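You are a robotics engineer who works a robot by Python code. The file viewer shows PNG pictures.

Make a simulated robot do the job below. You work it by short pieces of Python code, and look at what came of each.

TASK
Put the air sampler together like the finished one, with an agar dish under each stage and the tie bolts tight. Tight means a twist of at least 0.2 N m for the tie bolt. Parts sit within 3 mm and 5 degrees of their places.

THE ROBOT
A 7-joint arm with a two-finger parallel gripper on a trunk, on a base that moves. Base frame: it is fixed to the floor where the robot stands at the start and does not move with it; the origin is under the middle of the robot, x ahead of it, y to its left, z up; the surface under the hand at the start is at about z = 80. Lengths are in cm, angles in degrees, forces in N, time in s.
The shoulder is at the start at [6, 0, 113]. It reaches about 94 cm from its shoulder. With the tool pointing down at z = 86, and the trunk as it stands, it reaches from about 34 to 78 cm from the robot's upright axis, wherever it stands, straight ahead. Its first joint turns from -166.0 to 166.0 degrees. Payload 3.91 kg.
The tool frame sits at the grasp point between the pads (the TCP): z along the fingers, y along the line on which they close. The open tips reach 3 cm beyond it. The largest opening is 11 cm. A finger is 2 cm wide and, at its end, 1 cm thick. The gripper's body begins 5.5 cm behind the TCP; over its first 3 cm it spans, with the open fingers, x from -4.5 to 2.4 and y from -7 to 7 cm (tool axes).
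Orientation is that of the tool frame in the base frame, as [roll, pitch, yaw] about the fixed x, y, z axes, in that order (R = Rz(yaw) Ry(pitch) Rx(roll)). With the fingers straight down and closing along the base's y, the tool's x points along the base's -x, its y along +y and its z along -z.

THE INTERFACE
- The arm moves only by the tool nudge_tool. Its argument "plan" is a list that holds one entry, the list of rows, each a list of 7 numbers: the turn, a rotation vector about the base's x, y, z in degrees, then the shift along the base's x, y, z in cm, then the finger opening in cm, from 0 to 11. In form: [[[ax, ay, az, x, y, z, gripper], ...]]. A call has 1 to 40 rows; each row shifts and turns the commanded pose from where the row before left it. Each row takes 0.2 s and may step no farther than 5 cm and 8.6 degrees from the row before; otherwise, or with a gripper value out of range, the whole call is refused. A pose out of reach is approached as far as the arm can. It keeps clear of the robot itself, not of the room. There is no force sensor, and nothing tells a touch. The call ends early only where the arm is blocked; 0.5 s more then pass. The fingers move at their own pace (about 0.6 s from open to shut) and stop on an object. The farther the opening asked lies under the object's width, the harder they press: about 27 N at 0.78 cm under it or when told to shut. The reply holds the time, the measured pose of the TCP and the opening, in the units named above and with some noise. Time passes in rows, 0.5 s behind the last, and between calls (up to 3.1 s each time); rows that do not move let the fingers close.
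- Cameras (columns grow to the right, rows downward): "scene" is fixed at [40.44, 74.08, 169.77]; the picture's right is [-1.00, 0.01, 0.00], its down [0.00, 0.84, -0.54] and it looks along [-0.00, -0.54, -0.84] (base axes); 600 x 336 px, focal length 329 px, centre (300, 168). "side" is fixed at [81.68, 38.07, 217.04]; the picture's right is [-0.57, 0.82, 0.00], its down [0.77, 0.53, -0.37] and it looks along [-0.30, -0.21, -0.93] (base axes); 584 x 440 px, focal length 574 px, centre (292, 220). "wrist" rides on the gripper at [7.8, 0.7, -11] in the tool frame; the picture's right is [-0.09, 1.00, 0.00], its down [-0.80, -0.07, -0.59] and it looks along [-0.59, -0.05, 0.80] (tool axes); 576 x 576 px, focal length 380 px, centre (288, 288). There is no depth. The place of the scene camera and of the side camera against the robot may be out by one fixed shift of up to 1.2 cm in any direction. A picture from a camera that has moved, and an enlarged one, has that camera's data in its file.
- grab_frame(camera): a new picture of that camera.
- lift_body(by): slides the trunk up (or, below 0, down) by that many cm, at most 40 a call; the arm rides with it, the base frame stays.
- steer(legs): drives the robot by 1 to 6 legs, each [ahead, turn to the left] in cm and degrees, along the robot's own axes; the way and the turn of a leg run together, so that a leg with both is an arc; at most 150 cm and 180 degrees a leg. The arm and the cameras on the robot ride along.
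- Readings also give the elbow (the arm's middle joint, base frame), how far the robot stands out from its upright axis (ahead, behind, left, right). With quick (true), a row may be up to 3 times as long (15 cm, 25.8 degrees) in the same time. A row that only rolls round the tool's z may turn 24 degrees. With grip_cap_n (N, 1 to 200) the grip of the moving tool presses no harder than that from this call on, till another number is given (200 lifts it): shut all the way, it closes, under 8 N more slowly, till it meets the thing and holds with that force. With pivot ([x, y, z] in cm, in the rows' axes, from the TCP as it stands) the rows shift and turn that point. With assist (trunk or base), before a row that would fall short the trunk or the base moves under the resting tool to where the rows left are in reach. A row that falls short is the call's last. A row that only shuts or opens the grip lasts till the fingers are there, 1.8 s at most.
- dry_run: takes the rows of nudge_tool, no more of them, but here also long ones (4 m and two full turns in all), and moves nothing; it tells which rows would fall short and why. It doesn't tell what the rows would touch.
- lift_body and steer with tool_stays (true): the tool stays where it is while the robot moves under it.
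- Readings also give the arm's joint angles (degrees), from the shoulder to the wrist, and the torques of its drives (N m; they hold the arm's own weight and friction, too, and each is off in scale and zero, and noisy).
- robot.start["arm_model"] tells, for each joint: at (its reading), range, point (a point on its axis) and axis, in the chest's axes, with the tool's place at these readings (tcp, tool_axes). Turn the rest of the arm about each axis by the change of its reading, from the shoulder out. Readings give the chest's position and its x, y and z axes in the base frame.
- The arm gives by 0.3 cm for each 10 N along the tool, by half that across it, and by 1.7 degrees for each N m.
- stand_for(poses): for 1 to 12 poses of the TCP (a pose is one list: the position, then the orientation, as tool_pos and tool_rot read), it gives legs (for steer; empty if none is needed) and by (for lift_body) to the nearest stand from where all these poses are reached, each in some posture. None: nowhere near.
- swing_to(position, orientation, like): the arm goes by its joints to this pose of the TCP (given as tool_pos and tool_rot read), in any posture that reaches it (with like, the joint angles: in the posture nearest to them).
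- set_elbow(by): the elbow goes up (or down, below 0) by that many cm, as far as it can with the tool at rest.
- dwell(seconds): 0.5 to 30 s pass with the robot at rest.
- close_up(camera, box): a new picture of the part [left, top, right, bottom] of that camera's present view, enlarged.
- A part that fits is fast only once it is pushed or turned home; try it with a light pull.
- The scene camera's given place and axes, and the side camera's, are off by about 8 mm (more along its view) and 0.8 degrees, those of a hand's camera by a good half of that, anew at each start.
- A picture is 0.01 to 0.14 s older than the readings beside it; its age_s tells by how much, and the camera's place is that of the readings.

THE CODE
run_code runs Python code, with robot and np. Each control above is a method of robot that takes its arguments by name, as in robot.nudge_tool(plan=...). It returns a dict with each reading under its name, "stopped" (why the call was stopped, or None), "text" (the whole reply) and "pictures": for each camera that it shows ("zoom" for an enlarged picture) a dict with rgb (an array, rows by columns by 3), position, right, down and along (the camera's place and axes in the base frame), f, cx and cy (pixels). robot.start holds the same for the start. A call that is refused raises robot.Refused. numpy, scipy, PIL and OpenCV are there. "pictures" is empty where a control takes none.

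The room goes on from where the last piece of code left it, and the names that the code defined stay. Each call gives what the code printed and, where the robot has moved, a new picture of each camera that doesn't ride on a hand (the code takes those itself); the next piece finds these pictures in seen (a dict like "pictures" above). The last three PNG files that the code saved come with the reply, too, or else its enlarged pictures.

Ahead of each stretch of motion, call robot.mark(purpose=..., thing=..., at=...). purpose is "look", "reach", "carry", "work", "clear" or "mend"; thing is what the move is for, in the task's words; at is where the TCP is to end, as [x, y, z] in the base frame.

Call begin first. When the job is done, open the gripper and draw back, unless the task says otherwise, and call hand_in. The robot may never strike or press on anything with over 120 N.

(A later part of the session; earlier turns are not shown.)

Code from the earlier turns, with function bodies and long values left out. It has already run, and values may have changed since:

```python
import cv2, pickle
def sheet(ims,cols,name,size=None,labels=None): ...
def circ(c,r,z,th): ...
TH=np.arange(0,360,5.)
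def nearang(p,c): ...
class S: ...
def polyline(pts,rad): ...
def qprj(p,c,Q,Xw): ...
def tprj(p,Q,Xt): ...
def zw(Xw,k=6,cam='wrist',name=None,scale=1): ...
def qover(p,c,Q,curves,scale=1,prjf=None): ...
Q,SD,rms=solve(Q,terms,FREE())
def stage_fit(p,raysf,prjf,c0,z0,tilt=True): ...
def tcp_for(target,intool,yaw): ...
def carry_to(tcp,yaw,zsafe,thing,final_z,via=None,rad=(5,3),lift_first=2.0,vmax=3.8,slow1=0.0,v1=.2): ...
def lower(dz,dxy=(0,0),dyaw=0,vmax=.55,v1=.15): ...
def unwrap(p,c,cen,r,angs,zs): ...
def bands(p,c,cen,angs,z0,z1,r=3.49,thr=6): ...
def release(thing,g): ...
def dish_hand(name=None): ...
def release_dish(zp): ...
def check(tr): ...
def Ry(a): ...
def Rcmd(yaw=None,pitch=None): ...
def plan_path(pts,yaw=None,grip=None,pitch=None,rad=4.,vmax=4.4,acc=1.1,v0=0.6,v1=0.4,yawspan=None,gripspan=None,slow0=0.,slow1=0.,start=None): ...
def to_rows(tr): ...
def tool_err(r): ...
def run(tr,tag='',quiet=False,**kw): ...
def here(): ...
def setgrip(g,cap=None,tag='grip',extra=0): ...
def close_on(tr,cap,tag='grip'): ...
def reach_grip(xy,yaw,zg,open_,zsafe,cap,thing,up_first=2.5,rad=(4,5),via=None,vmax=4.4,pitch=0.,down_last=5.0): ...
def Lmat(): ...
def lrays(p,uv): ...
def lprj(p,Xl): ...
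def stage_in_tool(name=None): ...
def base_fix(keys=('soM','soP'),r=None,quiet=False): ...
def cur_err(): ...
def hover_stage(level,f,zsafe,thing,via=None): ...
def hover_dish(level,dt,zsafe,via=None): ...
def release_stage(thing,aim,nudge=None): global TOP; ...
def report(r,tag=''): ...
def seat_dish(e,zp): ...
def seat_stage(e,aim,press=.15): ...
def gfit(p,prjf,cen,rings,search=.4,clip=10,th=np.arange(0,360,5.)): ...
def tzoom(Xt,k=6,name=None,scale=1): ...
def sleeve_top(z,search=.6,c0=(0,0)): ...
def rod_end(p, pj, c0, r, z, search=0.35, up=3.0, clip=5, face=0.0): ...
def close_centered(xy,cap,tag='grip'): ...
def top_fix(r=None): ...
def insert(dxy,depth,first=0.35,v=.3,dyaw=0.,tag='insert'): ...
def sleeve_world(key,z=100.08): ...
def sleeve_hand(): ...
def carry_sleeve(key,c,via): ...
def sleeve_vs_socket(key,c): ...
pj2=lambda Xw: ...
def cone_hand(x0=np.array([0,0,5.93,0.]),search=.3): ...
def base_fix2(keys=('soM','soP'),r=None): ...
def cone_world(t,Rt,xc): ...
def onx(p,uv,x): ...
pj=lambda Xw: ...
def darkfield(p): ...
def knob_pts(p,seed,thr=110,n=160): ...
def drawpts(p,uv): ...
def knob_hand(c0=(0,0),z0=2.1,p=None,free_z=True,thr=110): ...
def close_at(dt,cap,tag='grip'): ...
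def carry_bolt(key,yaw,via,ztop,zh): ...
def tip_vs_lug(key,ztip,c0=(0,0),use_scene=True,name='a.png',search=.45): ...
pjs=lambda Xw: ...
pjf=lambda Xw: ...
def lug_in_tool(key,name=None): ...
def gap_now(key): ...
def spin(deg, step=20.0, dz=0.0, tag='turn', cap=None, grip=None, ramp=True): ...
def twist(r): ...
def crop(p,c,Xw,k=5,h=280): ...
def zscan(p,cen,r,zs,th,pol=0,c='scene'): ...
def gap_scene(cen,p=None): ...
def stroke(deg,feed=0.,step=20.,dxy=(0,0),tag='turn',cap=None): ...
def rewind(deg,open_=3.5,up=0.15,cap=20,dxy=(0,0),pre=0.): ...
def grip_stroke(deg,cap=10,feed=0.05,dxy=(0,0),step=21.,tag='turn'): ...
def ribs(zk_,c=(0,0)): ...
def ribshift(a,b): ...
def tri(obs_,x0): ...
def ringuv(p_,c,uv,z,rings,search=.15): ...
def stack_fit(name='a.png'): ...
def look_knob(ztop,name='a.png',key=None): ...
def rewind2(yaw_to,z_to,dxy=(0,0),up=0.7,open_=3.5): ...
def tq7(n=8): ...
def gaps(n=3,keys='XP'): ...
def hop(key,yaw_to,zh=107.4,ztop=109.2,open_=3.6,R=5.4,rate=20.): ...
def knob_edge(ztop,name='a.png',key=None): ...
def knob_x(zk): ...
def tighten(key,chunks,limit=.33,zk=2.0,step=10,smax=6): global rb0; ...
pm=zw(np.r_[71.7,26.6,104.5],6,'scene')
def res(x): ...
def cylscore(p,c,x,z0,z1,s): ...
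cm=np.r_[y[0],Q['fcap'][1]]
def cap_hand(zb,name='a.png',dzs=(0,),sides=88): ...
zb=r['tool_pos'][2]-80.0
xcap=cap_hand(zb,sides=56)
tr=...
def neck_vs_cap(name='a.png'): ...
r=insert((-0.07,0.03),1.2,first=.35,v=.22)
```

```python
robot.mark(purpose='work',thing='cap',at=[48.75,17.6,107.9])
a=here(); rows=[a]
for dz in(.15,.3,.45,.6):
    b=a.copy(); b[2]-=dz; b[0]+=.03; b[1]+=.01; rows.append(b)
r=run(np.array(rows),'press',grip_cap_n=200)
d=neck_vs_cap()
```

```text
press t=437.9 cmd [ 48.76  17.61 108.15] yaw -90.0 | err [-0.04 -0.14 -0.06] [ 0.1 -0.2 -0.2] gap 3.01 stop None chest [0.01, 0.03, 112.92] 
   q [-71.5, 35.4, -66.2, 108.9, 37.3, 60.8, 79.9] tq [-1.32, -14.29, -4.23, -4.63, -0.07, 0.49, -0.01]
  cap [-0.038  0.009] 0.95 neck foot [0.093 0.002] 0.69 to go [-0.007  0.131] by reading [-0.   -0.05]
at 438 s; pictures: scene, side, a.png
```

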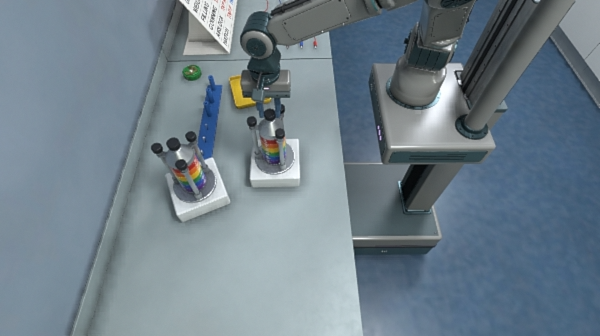

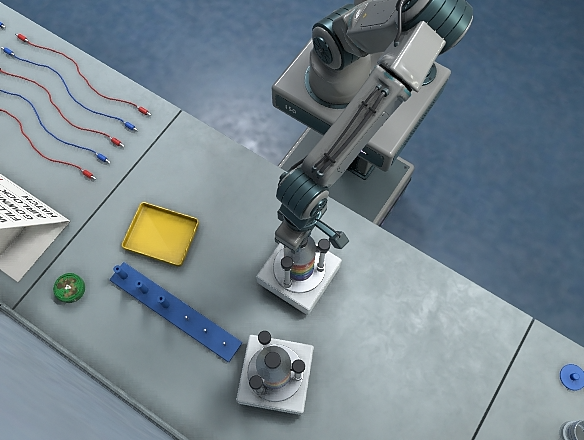

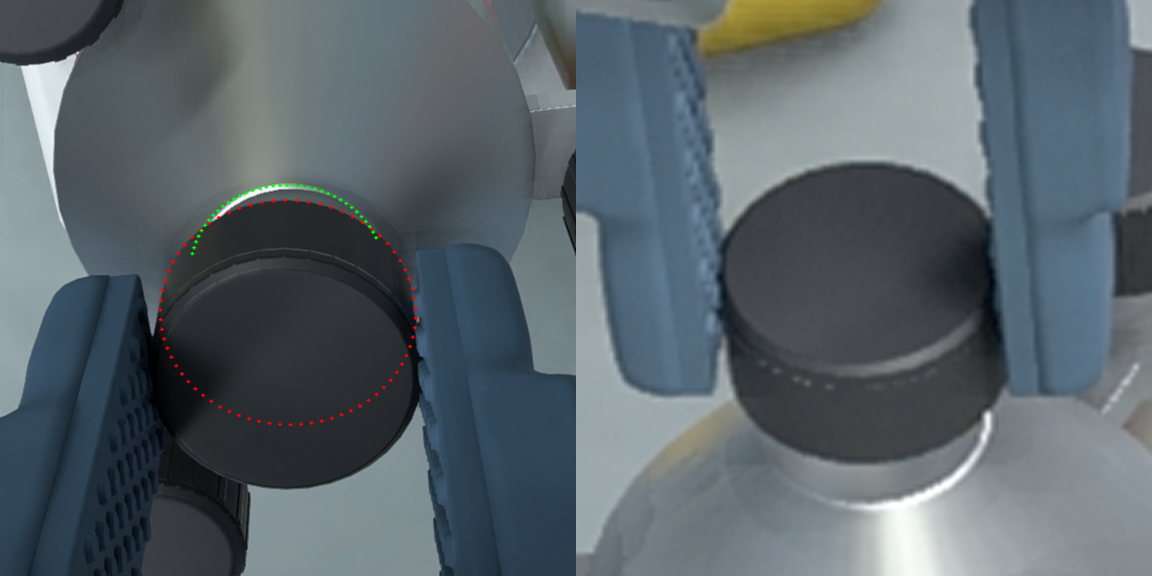

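```python
def cap_height():
    p=zw(np.r_[Q['cb'],105],6,'scene'); a=nearang(p,Q['cb']); th=a+np.arange(-40,41,4.)
    b=zscan(p,Q['cb'],1.54,np.arange(104.1,105.4,.01),th); f=zscan(p,Q['cb'],1.2,np.arange(103.3,104.0,.01),a+np.arange(-40,41,4.)); print('  cap bottom',b,'neck foot',f,'diff %.2f'%(b[0]-f[0])); return p
p=cap_height()
a=here(); rows=[a]
for dz in(.15,.3,.45):
    b=a.copy(); b[2]-=dz; rows.append(b)
r=run(np.array(rows),'press')
p=cap_height()
d=neck_vs_cap()
```

```text
cap bottom (104.74, 21.8) neck foot (103.75, 32.8) diff 0.99
press t=438.6 cmd [ 48.76  17.61 107.7 ] yaw -90.0 | err [-0.04 -0.1   0.39] [ 0.2 -0.3 -0.2] gap 3.01 stop None chest [-0.04, 0.01, 112.94] 
   q [-71.4, 35.4, -66.0, 108.9, 37.5, 60.6, 79.8] tq [-0.45, -11.29, -2.86, -2.55, -0.08, 0.45, 0.0]
  cap bottom (104.66, 21.2) neck foot (103.75, 32.6) diff 0.91
  cap [-0.038  0.007] 0.96 neck foot [ 0.062 -0.003] 0.67 to go [-0.01   0.101] by reading [-0.   -0.09]
at 439 s; pictures: scene, side, a.png
```

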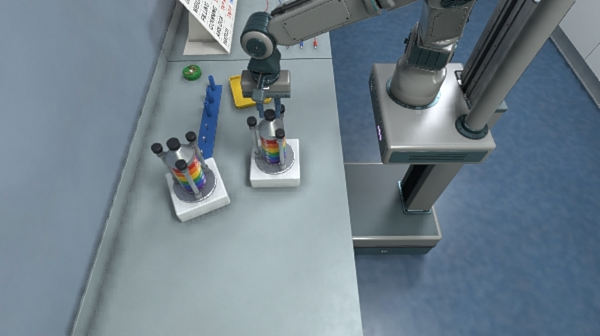

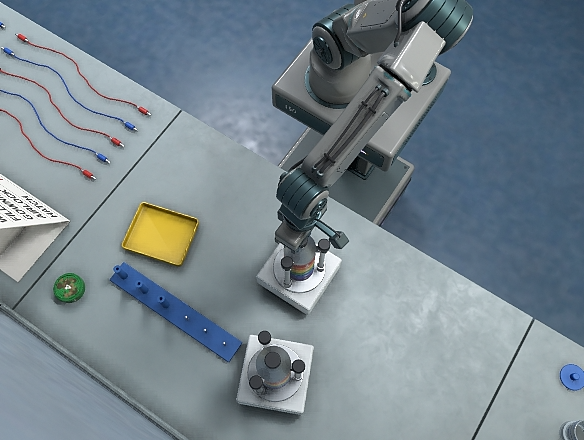

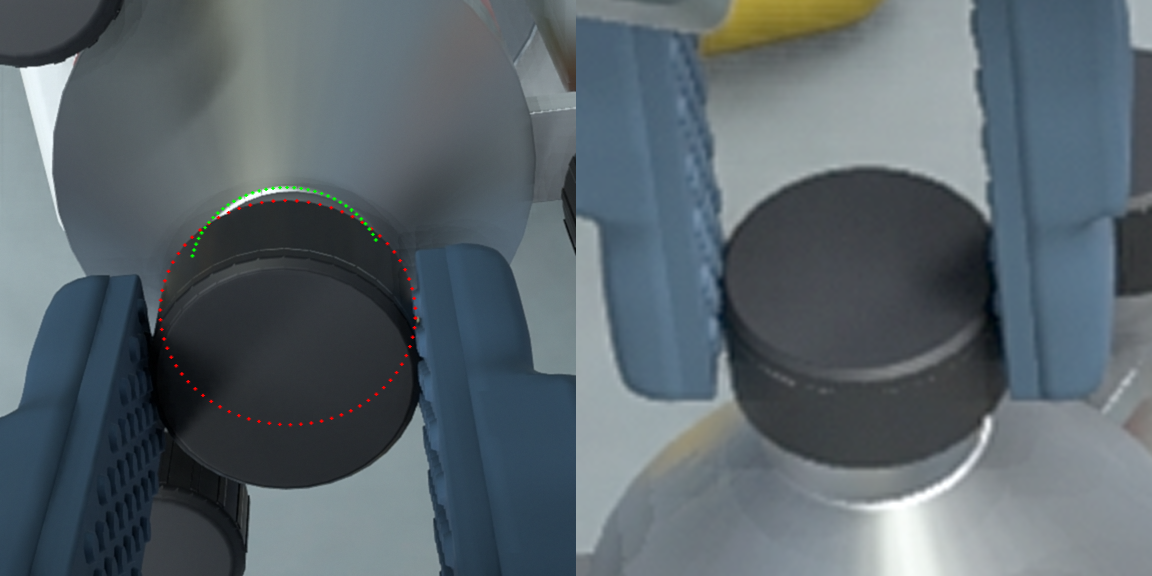

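```python
a_=nearang(pm,cm); th=a_+np.arange(-40,41,4.)
print('model: bottom',zscan(pm,cm,1.54,np.arange(104.1,105.4,.01),th),'foot',zscan(pm,cm,1.2,np.arange(103.3,104.1,.01),th))
a=here(); rows=[a]
for dz in(.15,.3):
    b=a.copy(); b[2]-=dz; rows.append(b)
r=run(np.array(rows),'press')
p=cap_height()
a=here(); rows=[a]
for z in(107.65,107.9,108.1,108.2):
    b=a.copy(); b[2]=z; rows.append(b)
r=run(np.array(rows),'pull')
p=cap_height()
d=neck_vs_cap()
```

```text
model: bottom (104.21, 26.5) foot (103.78, 39.1)
press t=439.1 cmd [ 48.76  17.61 107.4 ] yaw -90.0 | err [-0.01 -0.19  0.52] [ 0.1 -0.2 -0.2] gap 3.01 stop None chest [-0.03, -0.0, 112.94] 
   q [-71.2, 35.6, -65.9, 108.9, 37.5, 60.5, 79.8] tq [-0.47, -10.38, -1.82, -0.65, -0.22, 0.49, 0.0]
  cap bottom (104.56, 19.7) neck foot (103.75, 32.2) diff 0.81
pull t=440.2 cmd [ 48.76  17.61 108.2 ] yaw -90.0 | err [-0.01 -0.19 -0.28] [ 0.1 -0.2 -0.1] gap 3.01 stop None chest [0.03, 0.04, 112.89] 
   q [-71.3, 35.3, -65.9, 109.0, 37.4, 60.5, 79.8] tq [-0.95, -17.11, -6.37, -6.26, -0.5, 0.82, 0.07]
  cap bottom (104.56, 19.7) neck foot (103.76, 32.3) diff 0.80
  cap [-0.041 -0.001] 0.95 neck foot [0.113 0.036] 0.62 to go [0.037 0.154] by reading [-0.03 -0.  ]
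at 440 s; pictures: scene, side, a.png
```

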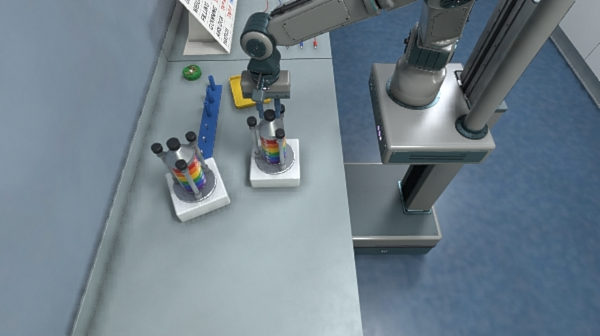

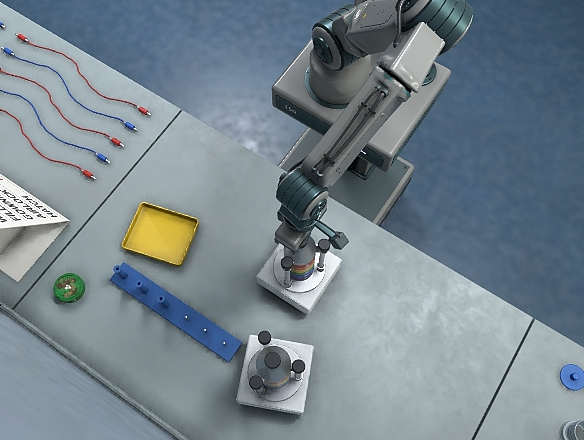

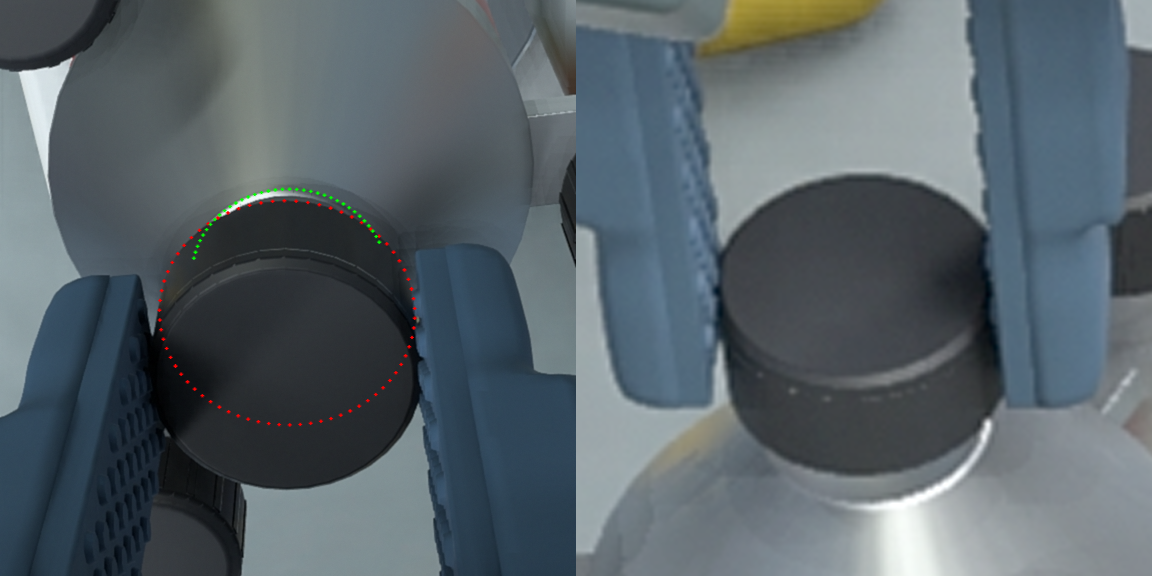

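```python
goal=[38.5,14.0,117.0]
robot.mark(purpose='clear',thing='cap',at=goal)
r=setgrip(4.8,tag='release')
pts=[[S.pos[0],S.pos[1],114.0],goal]
_,s,sk=polyline([S.pos]+pts,[3.5])
tr=plan_path(pts,yaw=-10,grip=7.0,rad=[3.5],yawspan=(2.5,s[-1]),gripspan=(3.5,s[-1]),v0=.7,v1=.4,acc=.7,vmax=3.2)
if check(tr): r=run(tr,'back')
ps=zw(np.r_[Q['cb'],95],3.2,'scene'); pm2=zw(np.r_[71.7,26.6,95],3.2,'scene'); pw=zw(np.r_[Q['cb'],96],1.8,'wrist')
ims=[]
for p,c in((ps,Q['cb']),(pm2,[71.7,26.6])):
    u,v=qprj(p,'scene',Q,np.r_[c,95.]); im=cv2.resize(p['rgb'],None,fx=2.3,fy=2.3,interpolation=cv2.INTER_CUBIC); u=int(np.clip(u*2.3,280,im.shape[1]-280)); ims.append(im[:,u-280:u+280])
sheet(ims+[pw['rgb']],3,'a.png')
```

```text
release t=440.9 cmd [ 48.76  17.61 108.2 ] yaw -90.0 | err [ 0.05 -0.2   0.12] [ 0.1 -0.2 -0.2] gap 4.78 stop None chest [-0.02, 0.02, 112.91] 
   q [-71.5, 35.1, -66.2, 109.0, 37.1, 60.8, 79.9] tq [-0.19, -14.14, -4.79, -6.36, -0.1, 0.07, 0.05]
dry: every row is in reach
back t=443.9 cmd [ 38.5  14.  117. ] yaw -10.0 | err [ 0.05 -0.24  0.09] [-0.03 -0.2   0.  ] gap 6.97 stop None chest [0.14, -0.05, 112.93] 
   q [-87.0, -3.7, -61.6, 120.4, -3.8, 61.2, 37.4] tq [-0.71, -2.53, 0.43, -7.7, 0.08, -0.03, 0.0]
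at 444 s; pictures: scene, side, a.png
```

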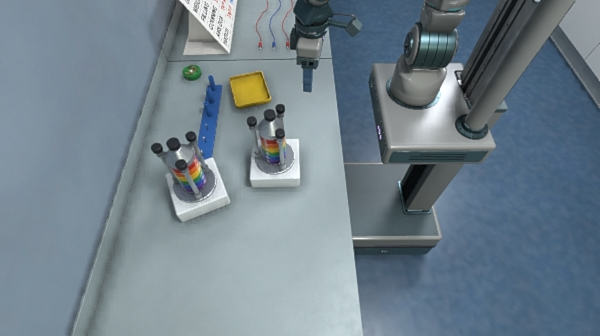

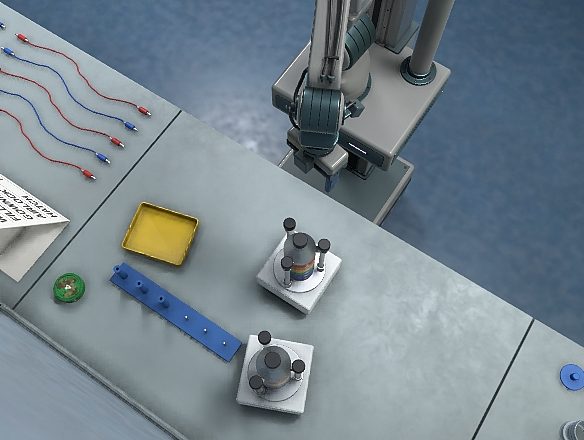

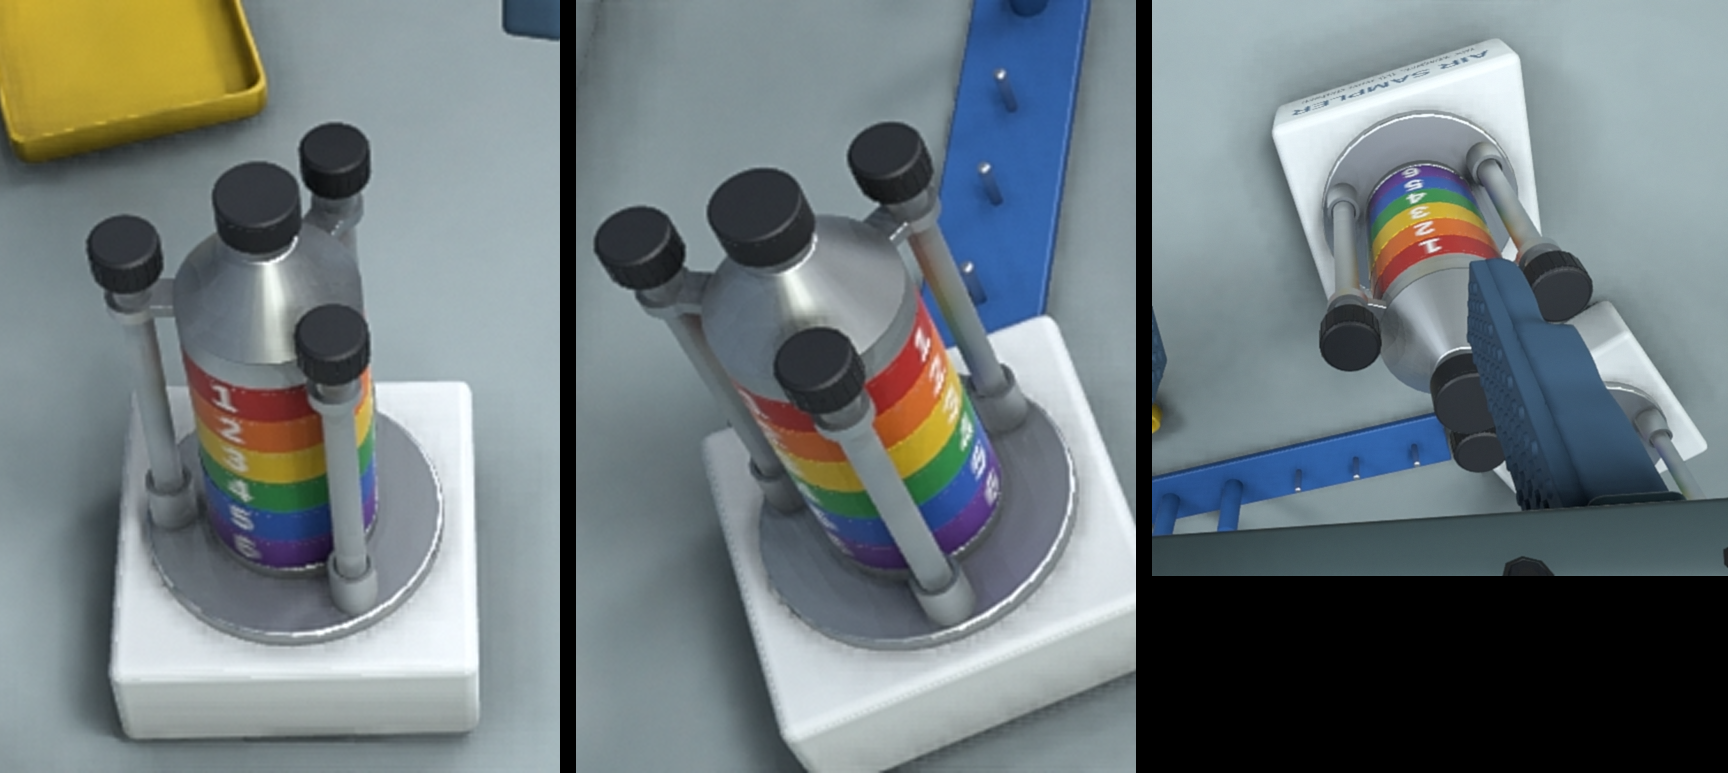

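```python
t,Rt,ims=base_fix2()
p=zw(np.r_[Q['cb']+[-3,0],94],4,'wrist'); pj=lambda Xw:qprj(p,'wrist',Q,Xw)
ps=zw(np.r_[Q['cb'],93.5],6,'scene'); pjs=lambda Xw:qprj(ps,'scene',Q,Xw)
thw=np.r_[np.arange(140,166,2.),np.arange(196,250,2.)]; ths=np.r_[np.arange(25,46,2.),np.arange(76,104,2.)]
cw=[];cs=[]
for i in range(1,7):
    z=87.4+2*i
    c,sc=gfit(p,pj,Q['cb'],[(3.5,z,thw)],search=.2,clip=8); cw.append(circ(c,3.5,z,thw[::2]))
    print('  bottom of',6-i if i<6 else 'cone',(c-Q['cb']).round(2),round(sc,2))
print('scene bands',bands(ps,'scene',Q['cb'],np.arange(76,104,2.),87.6,101.2))
print('scene bands (x side)',bands(ps,'scene',Q['cb'],np.arange(25,45,2.),87.6,101.2))
pp=gaps(2,'XP'); cap_height()
sheet([qover(p,'wrist',Q,cw,1),cv2.resize(ps['rgb'],None,fx=2,fy=2,interpolation=cv2.INTER_CUBIC)[:,300:900]],2,'a.png')
```

```text
fix: tool [ 38.455  13.818 117.061] err [-0.045 -0.182  0.061] rot [-0.03 -0.17 -0.1 ] scores [0.97, 0.95] rms [0.3, 0.2, 0.2]
  bottom of 5 [ 0.03 -0.02] 0.8
  bottom of 4 [-0.02 -0.05] 0.93
  bottom of 3 [-0.03 -0.04] 0.96
  bottom of 2 [ 0.   -0.07] 0.93
  bottom of 1 [ 0.02 -0.03] 0.94
  bottom of cone [0.04 0.02] 0.89
scene bands [(89.44, 2.5), (91.5, 5.7), (93.44, 10.8), (95.38, 5.2), (97.32, 4.9), (99.32, 14.1), (100.68, 4.1), (100.86, 9.5)]
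scene bands (x side) [(91.26, 4.2), (91.52, 3.9), (93.44, 4.1), (95.32, 2.8), (97.2, 2.6), (99.14, 5.3), (99.94, 1.3)]
X knob low, lug top, lug low [102.26 100.77 100.18] diff 1.49 spread [1.49 1.49]
P knob low, lug top, lug low [102.33 100.83 100.18] diff 1.5 spread [1.5 1.5]
  cap bottom (104.56, 20.6) neck foot (103.75, 32.2) diff 0.81
at 444 s; pictures: a.png
```

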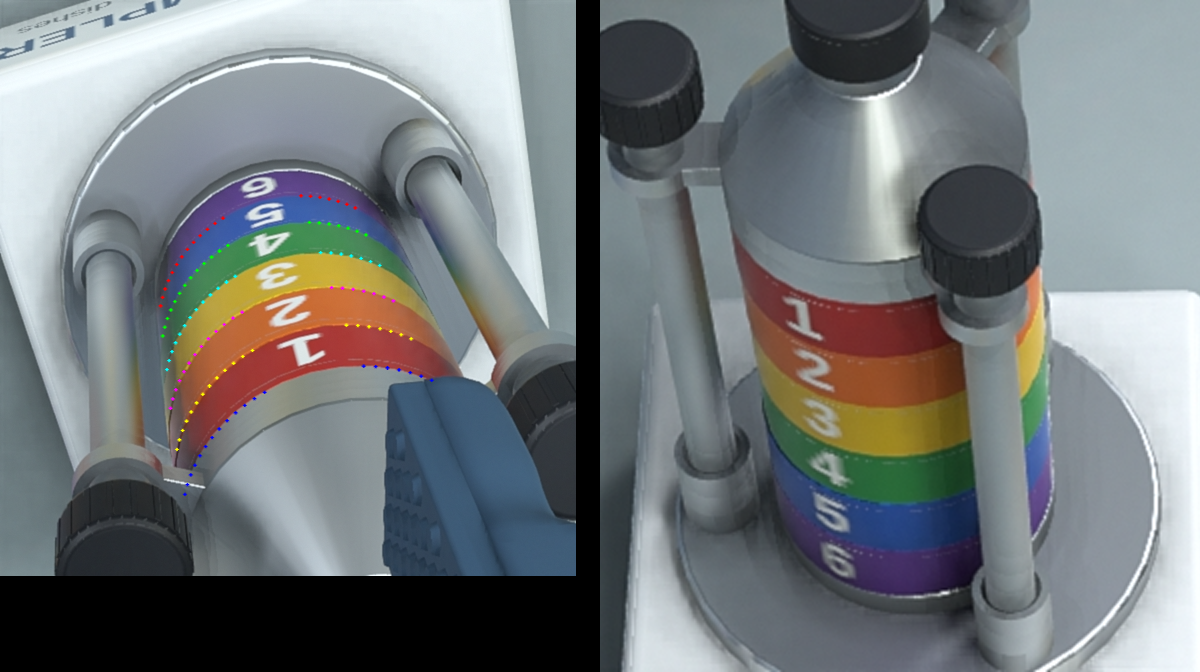

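Request:
hand_in()

```text
Handed in.
```

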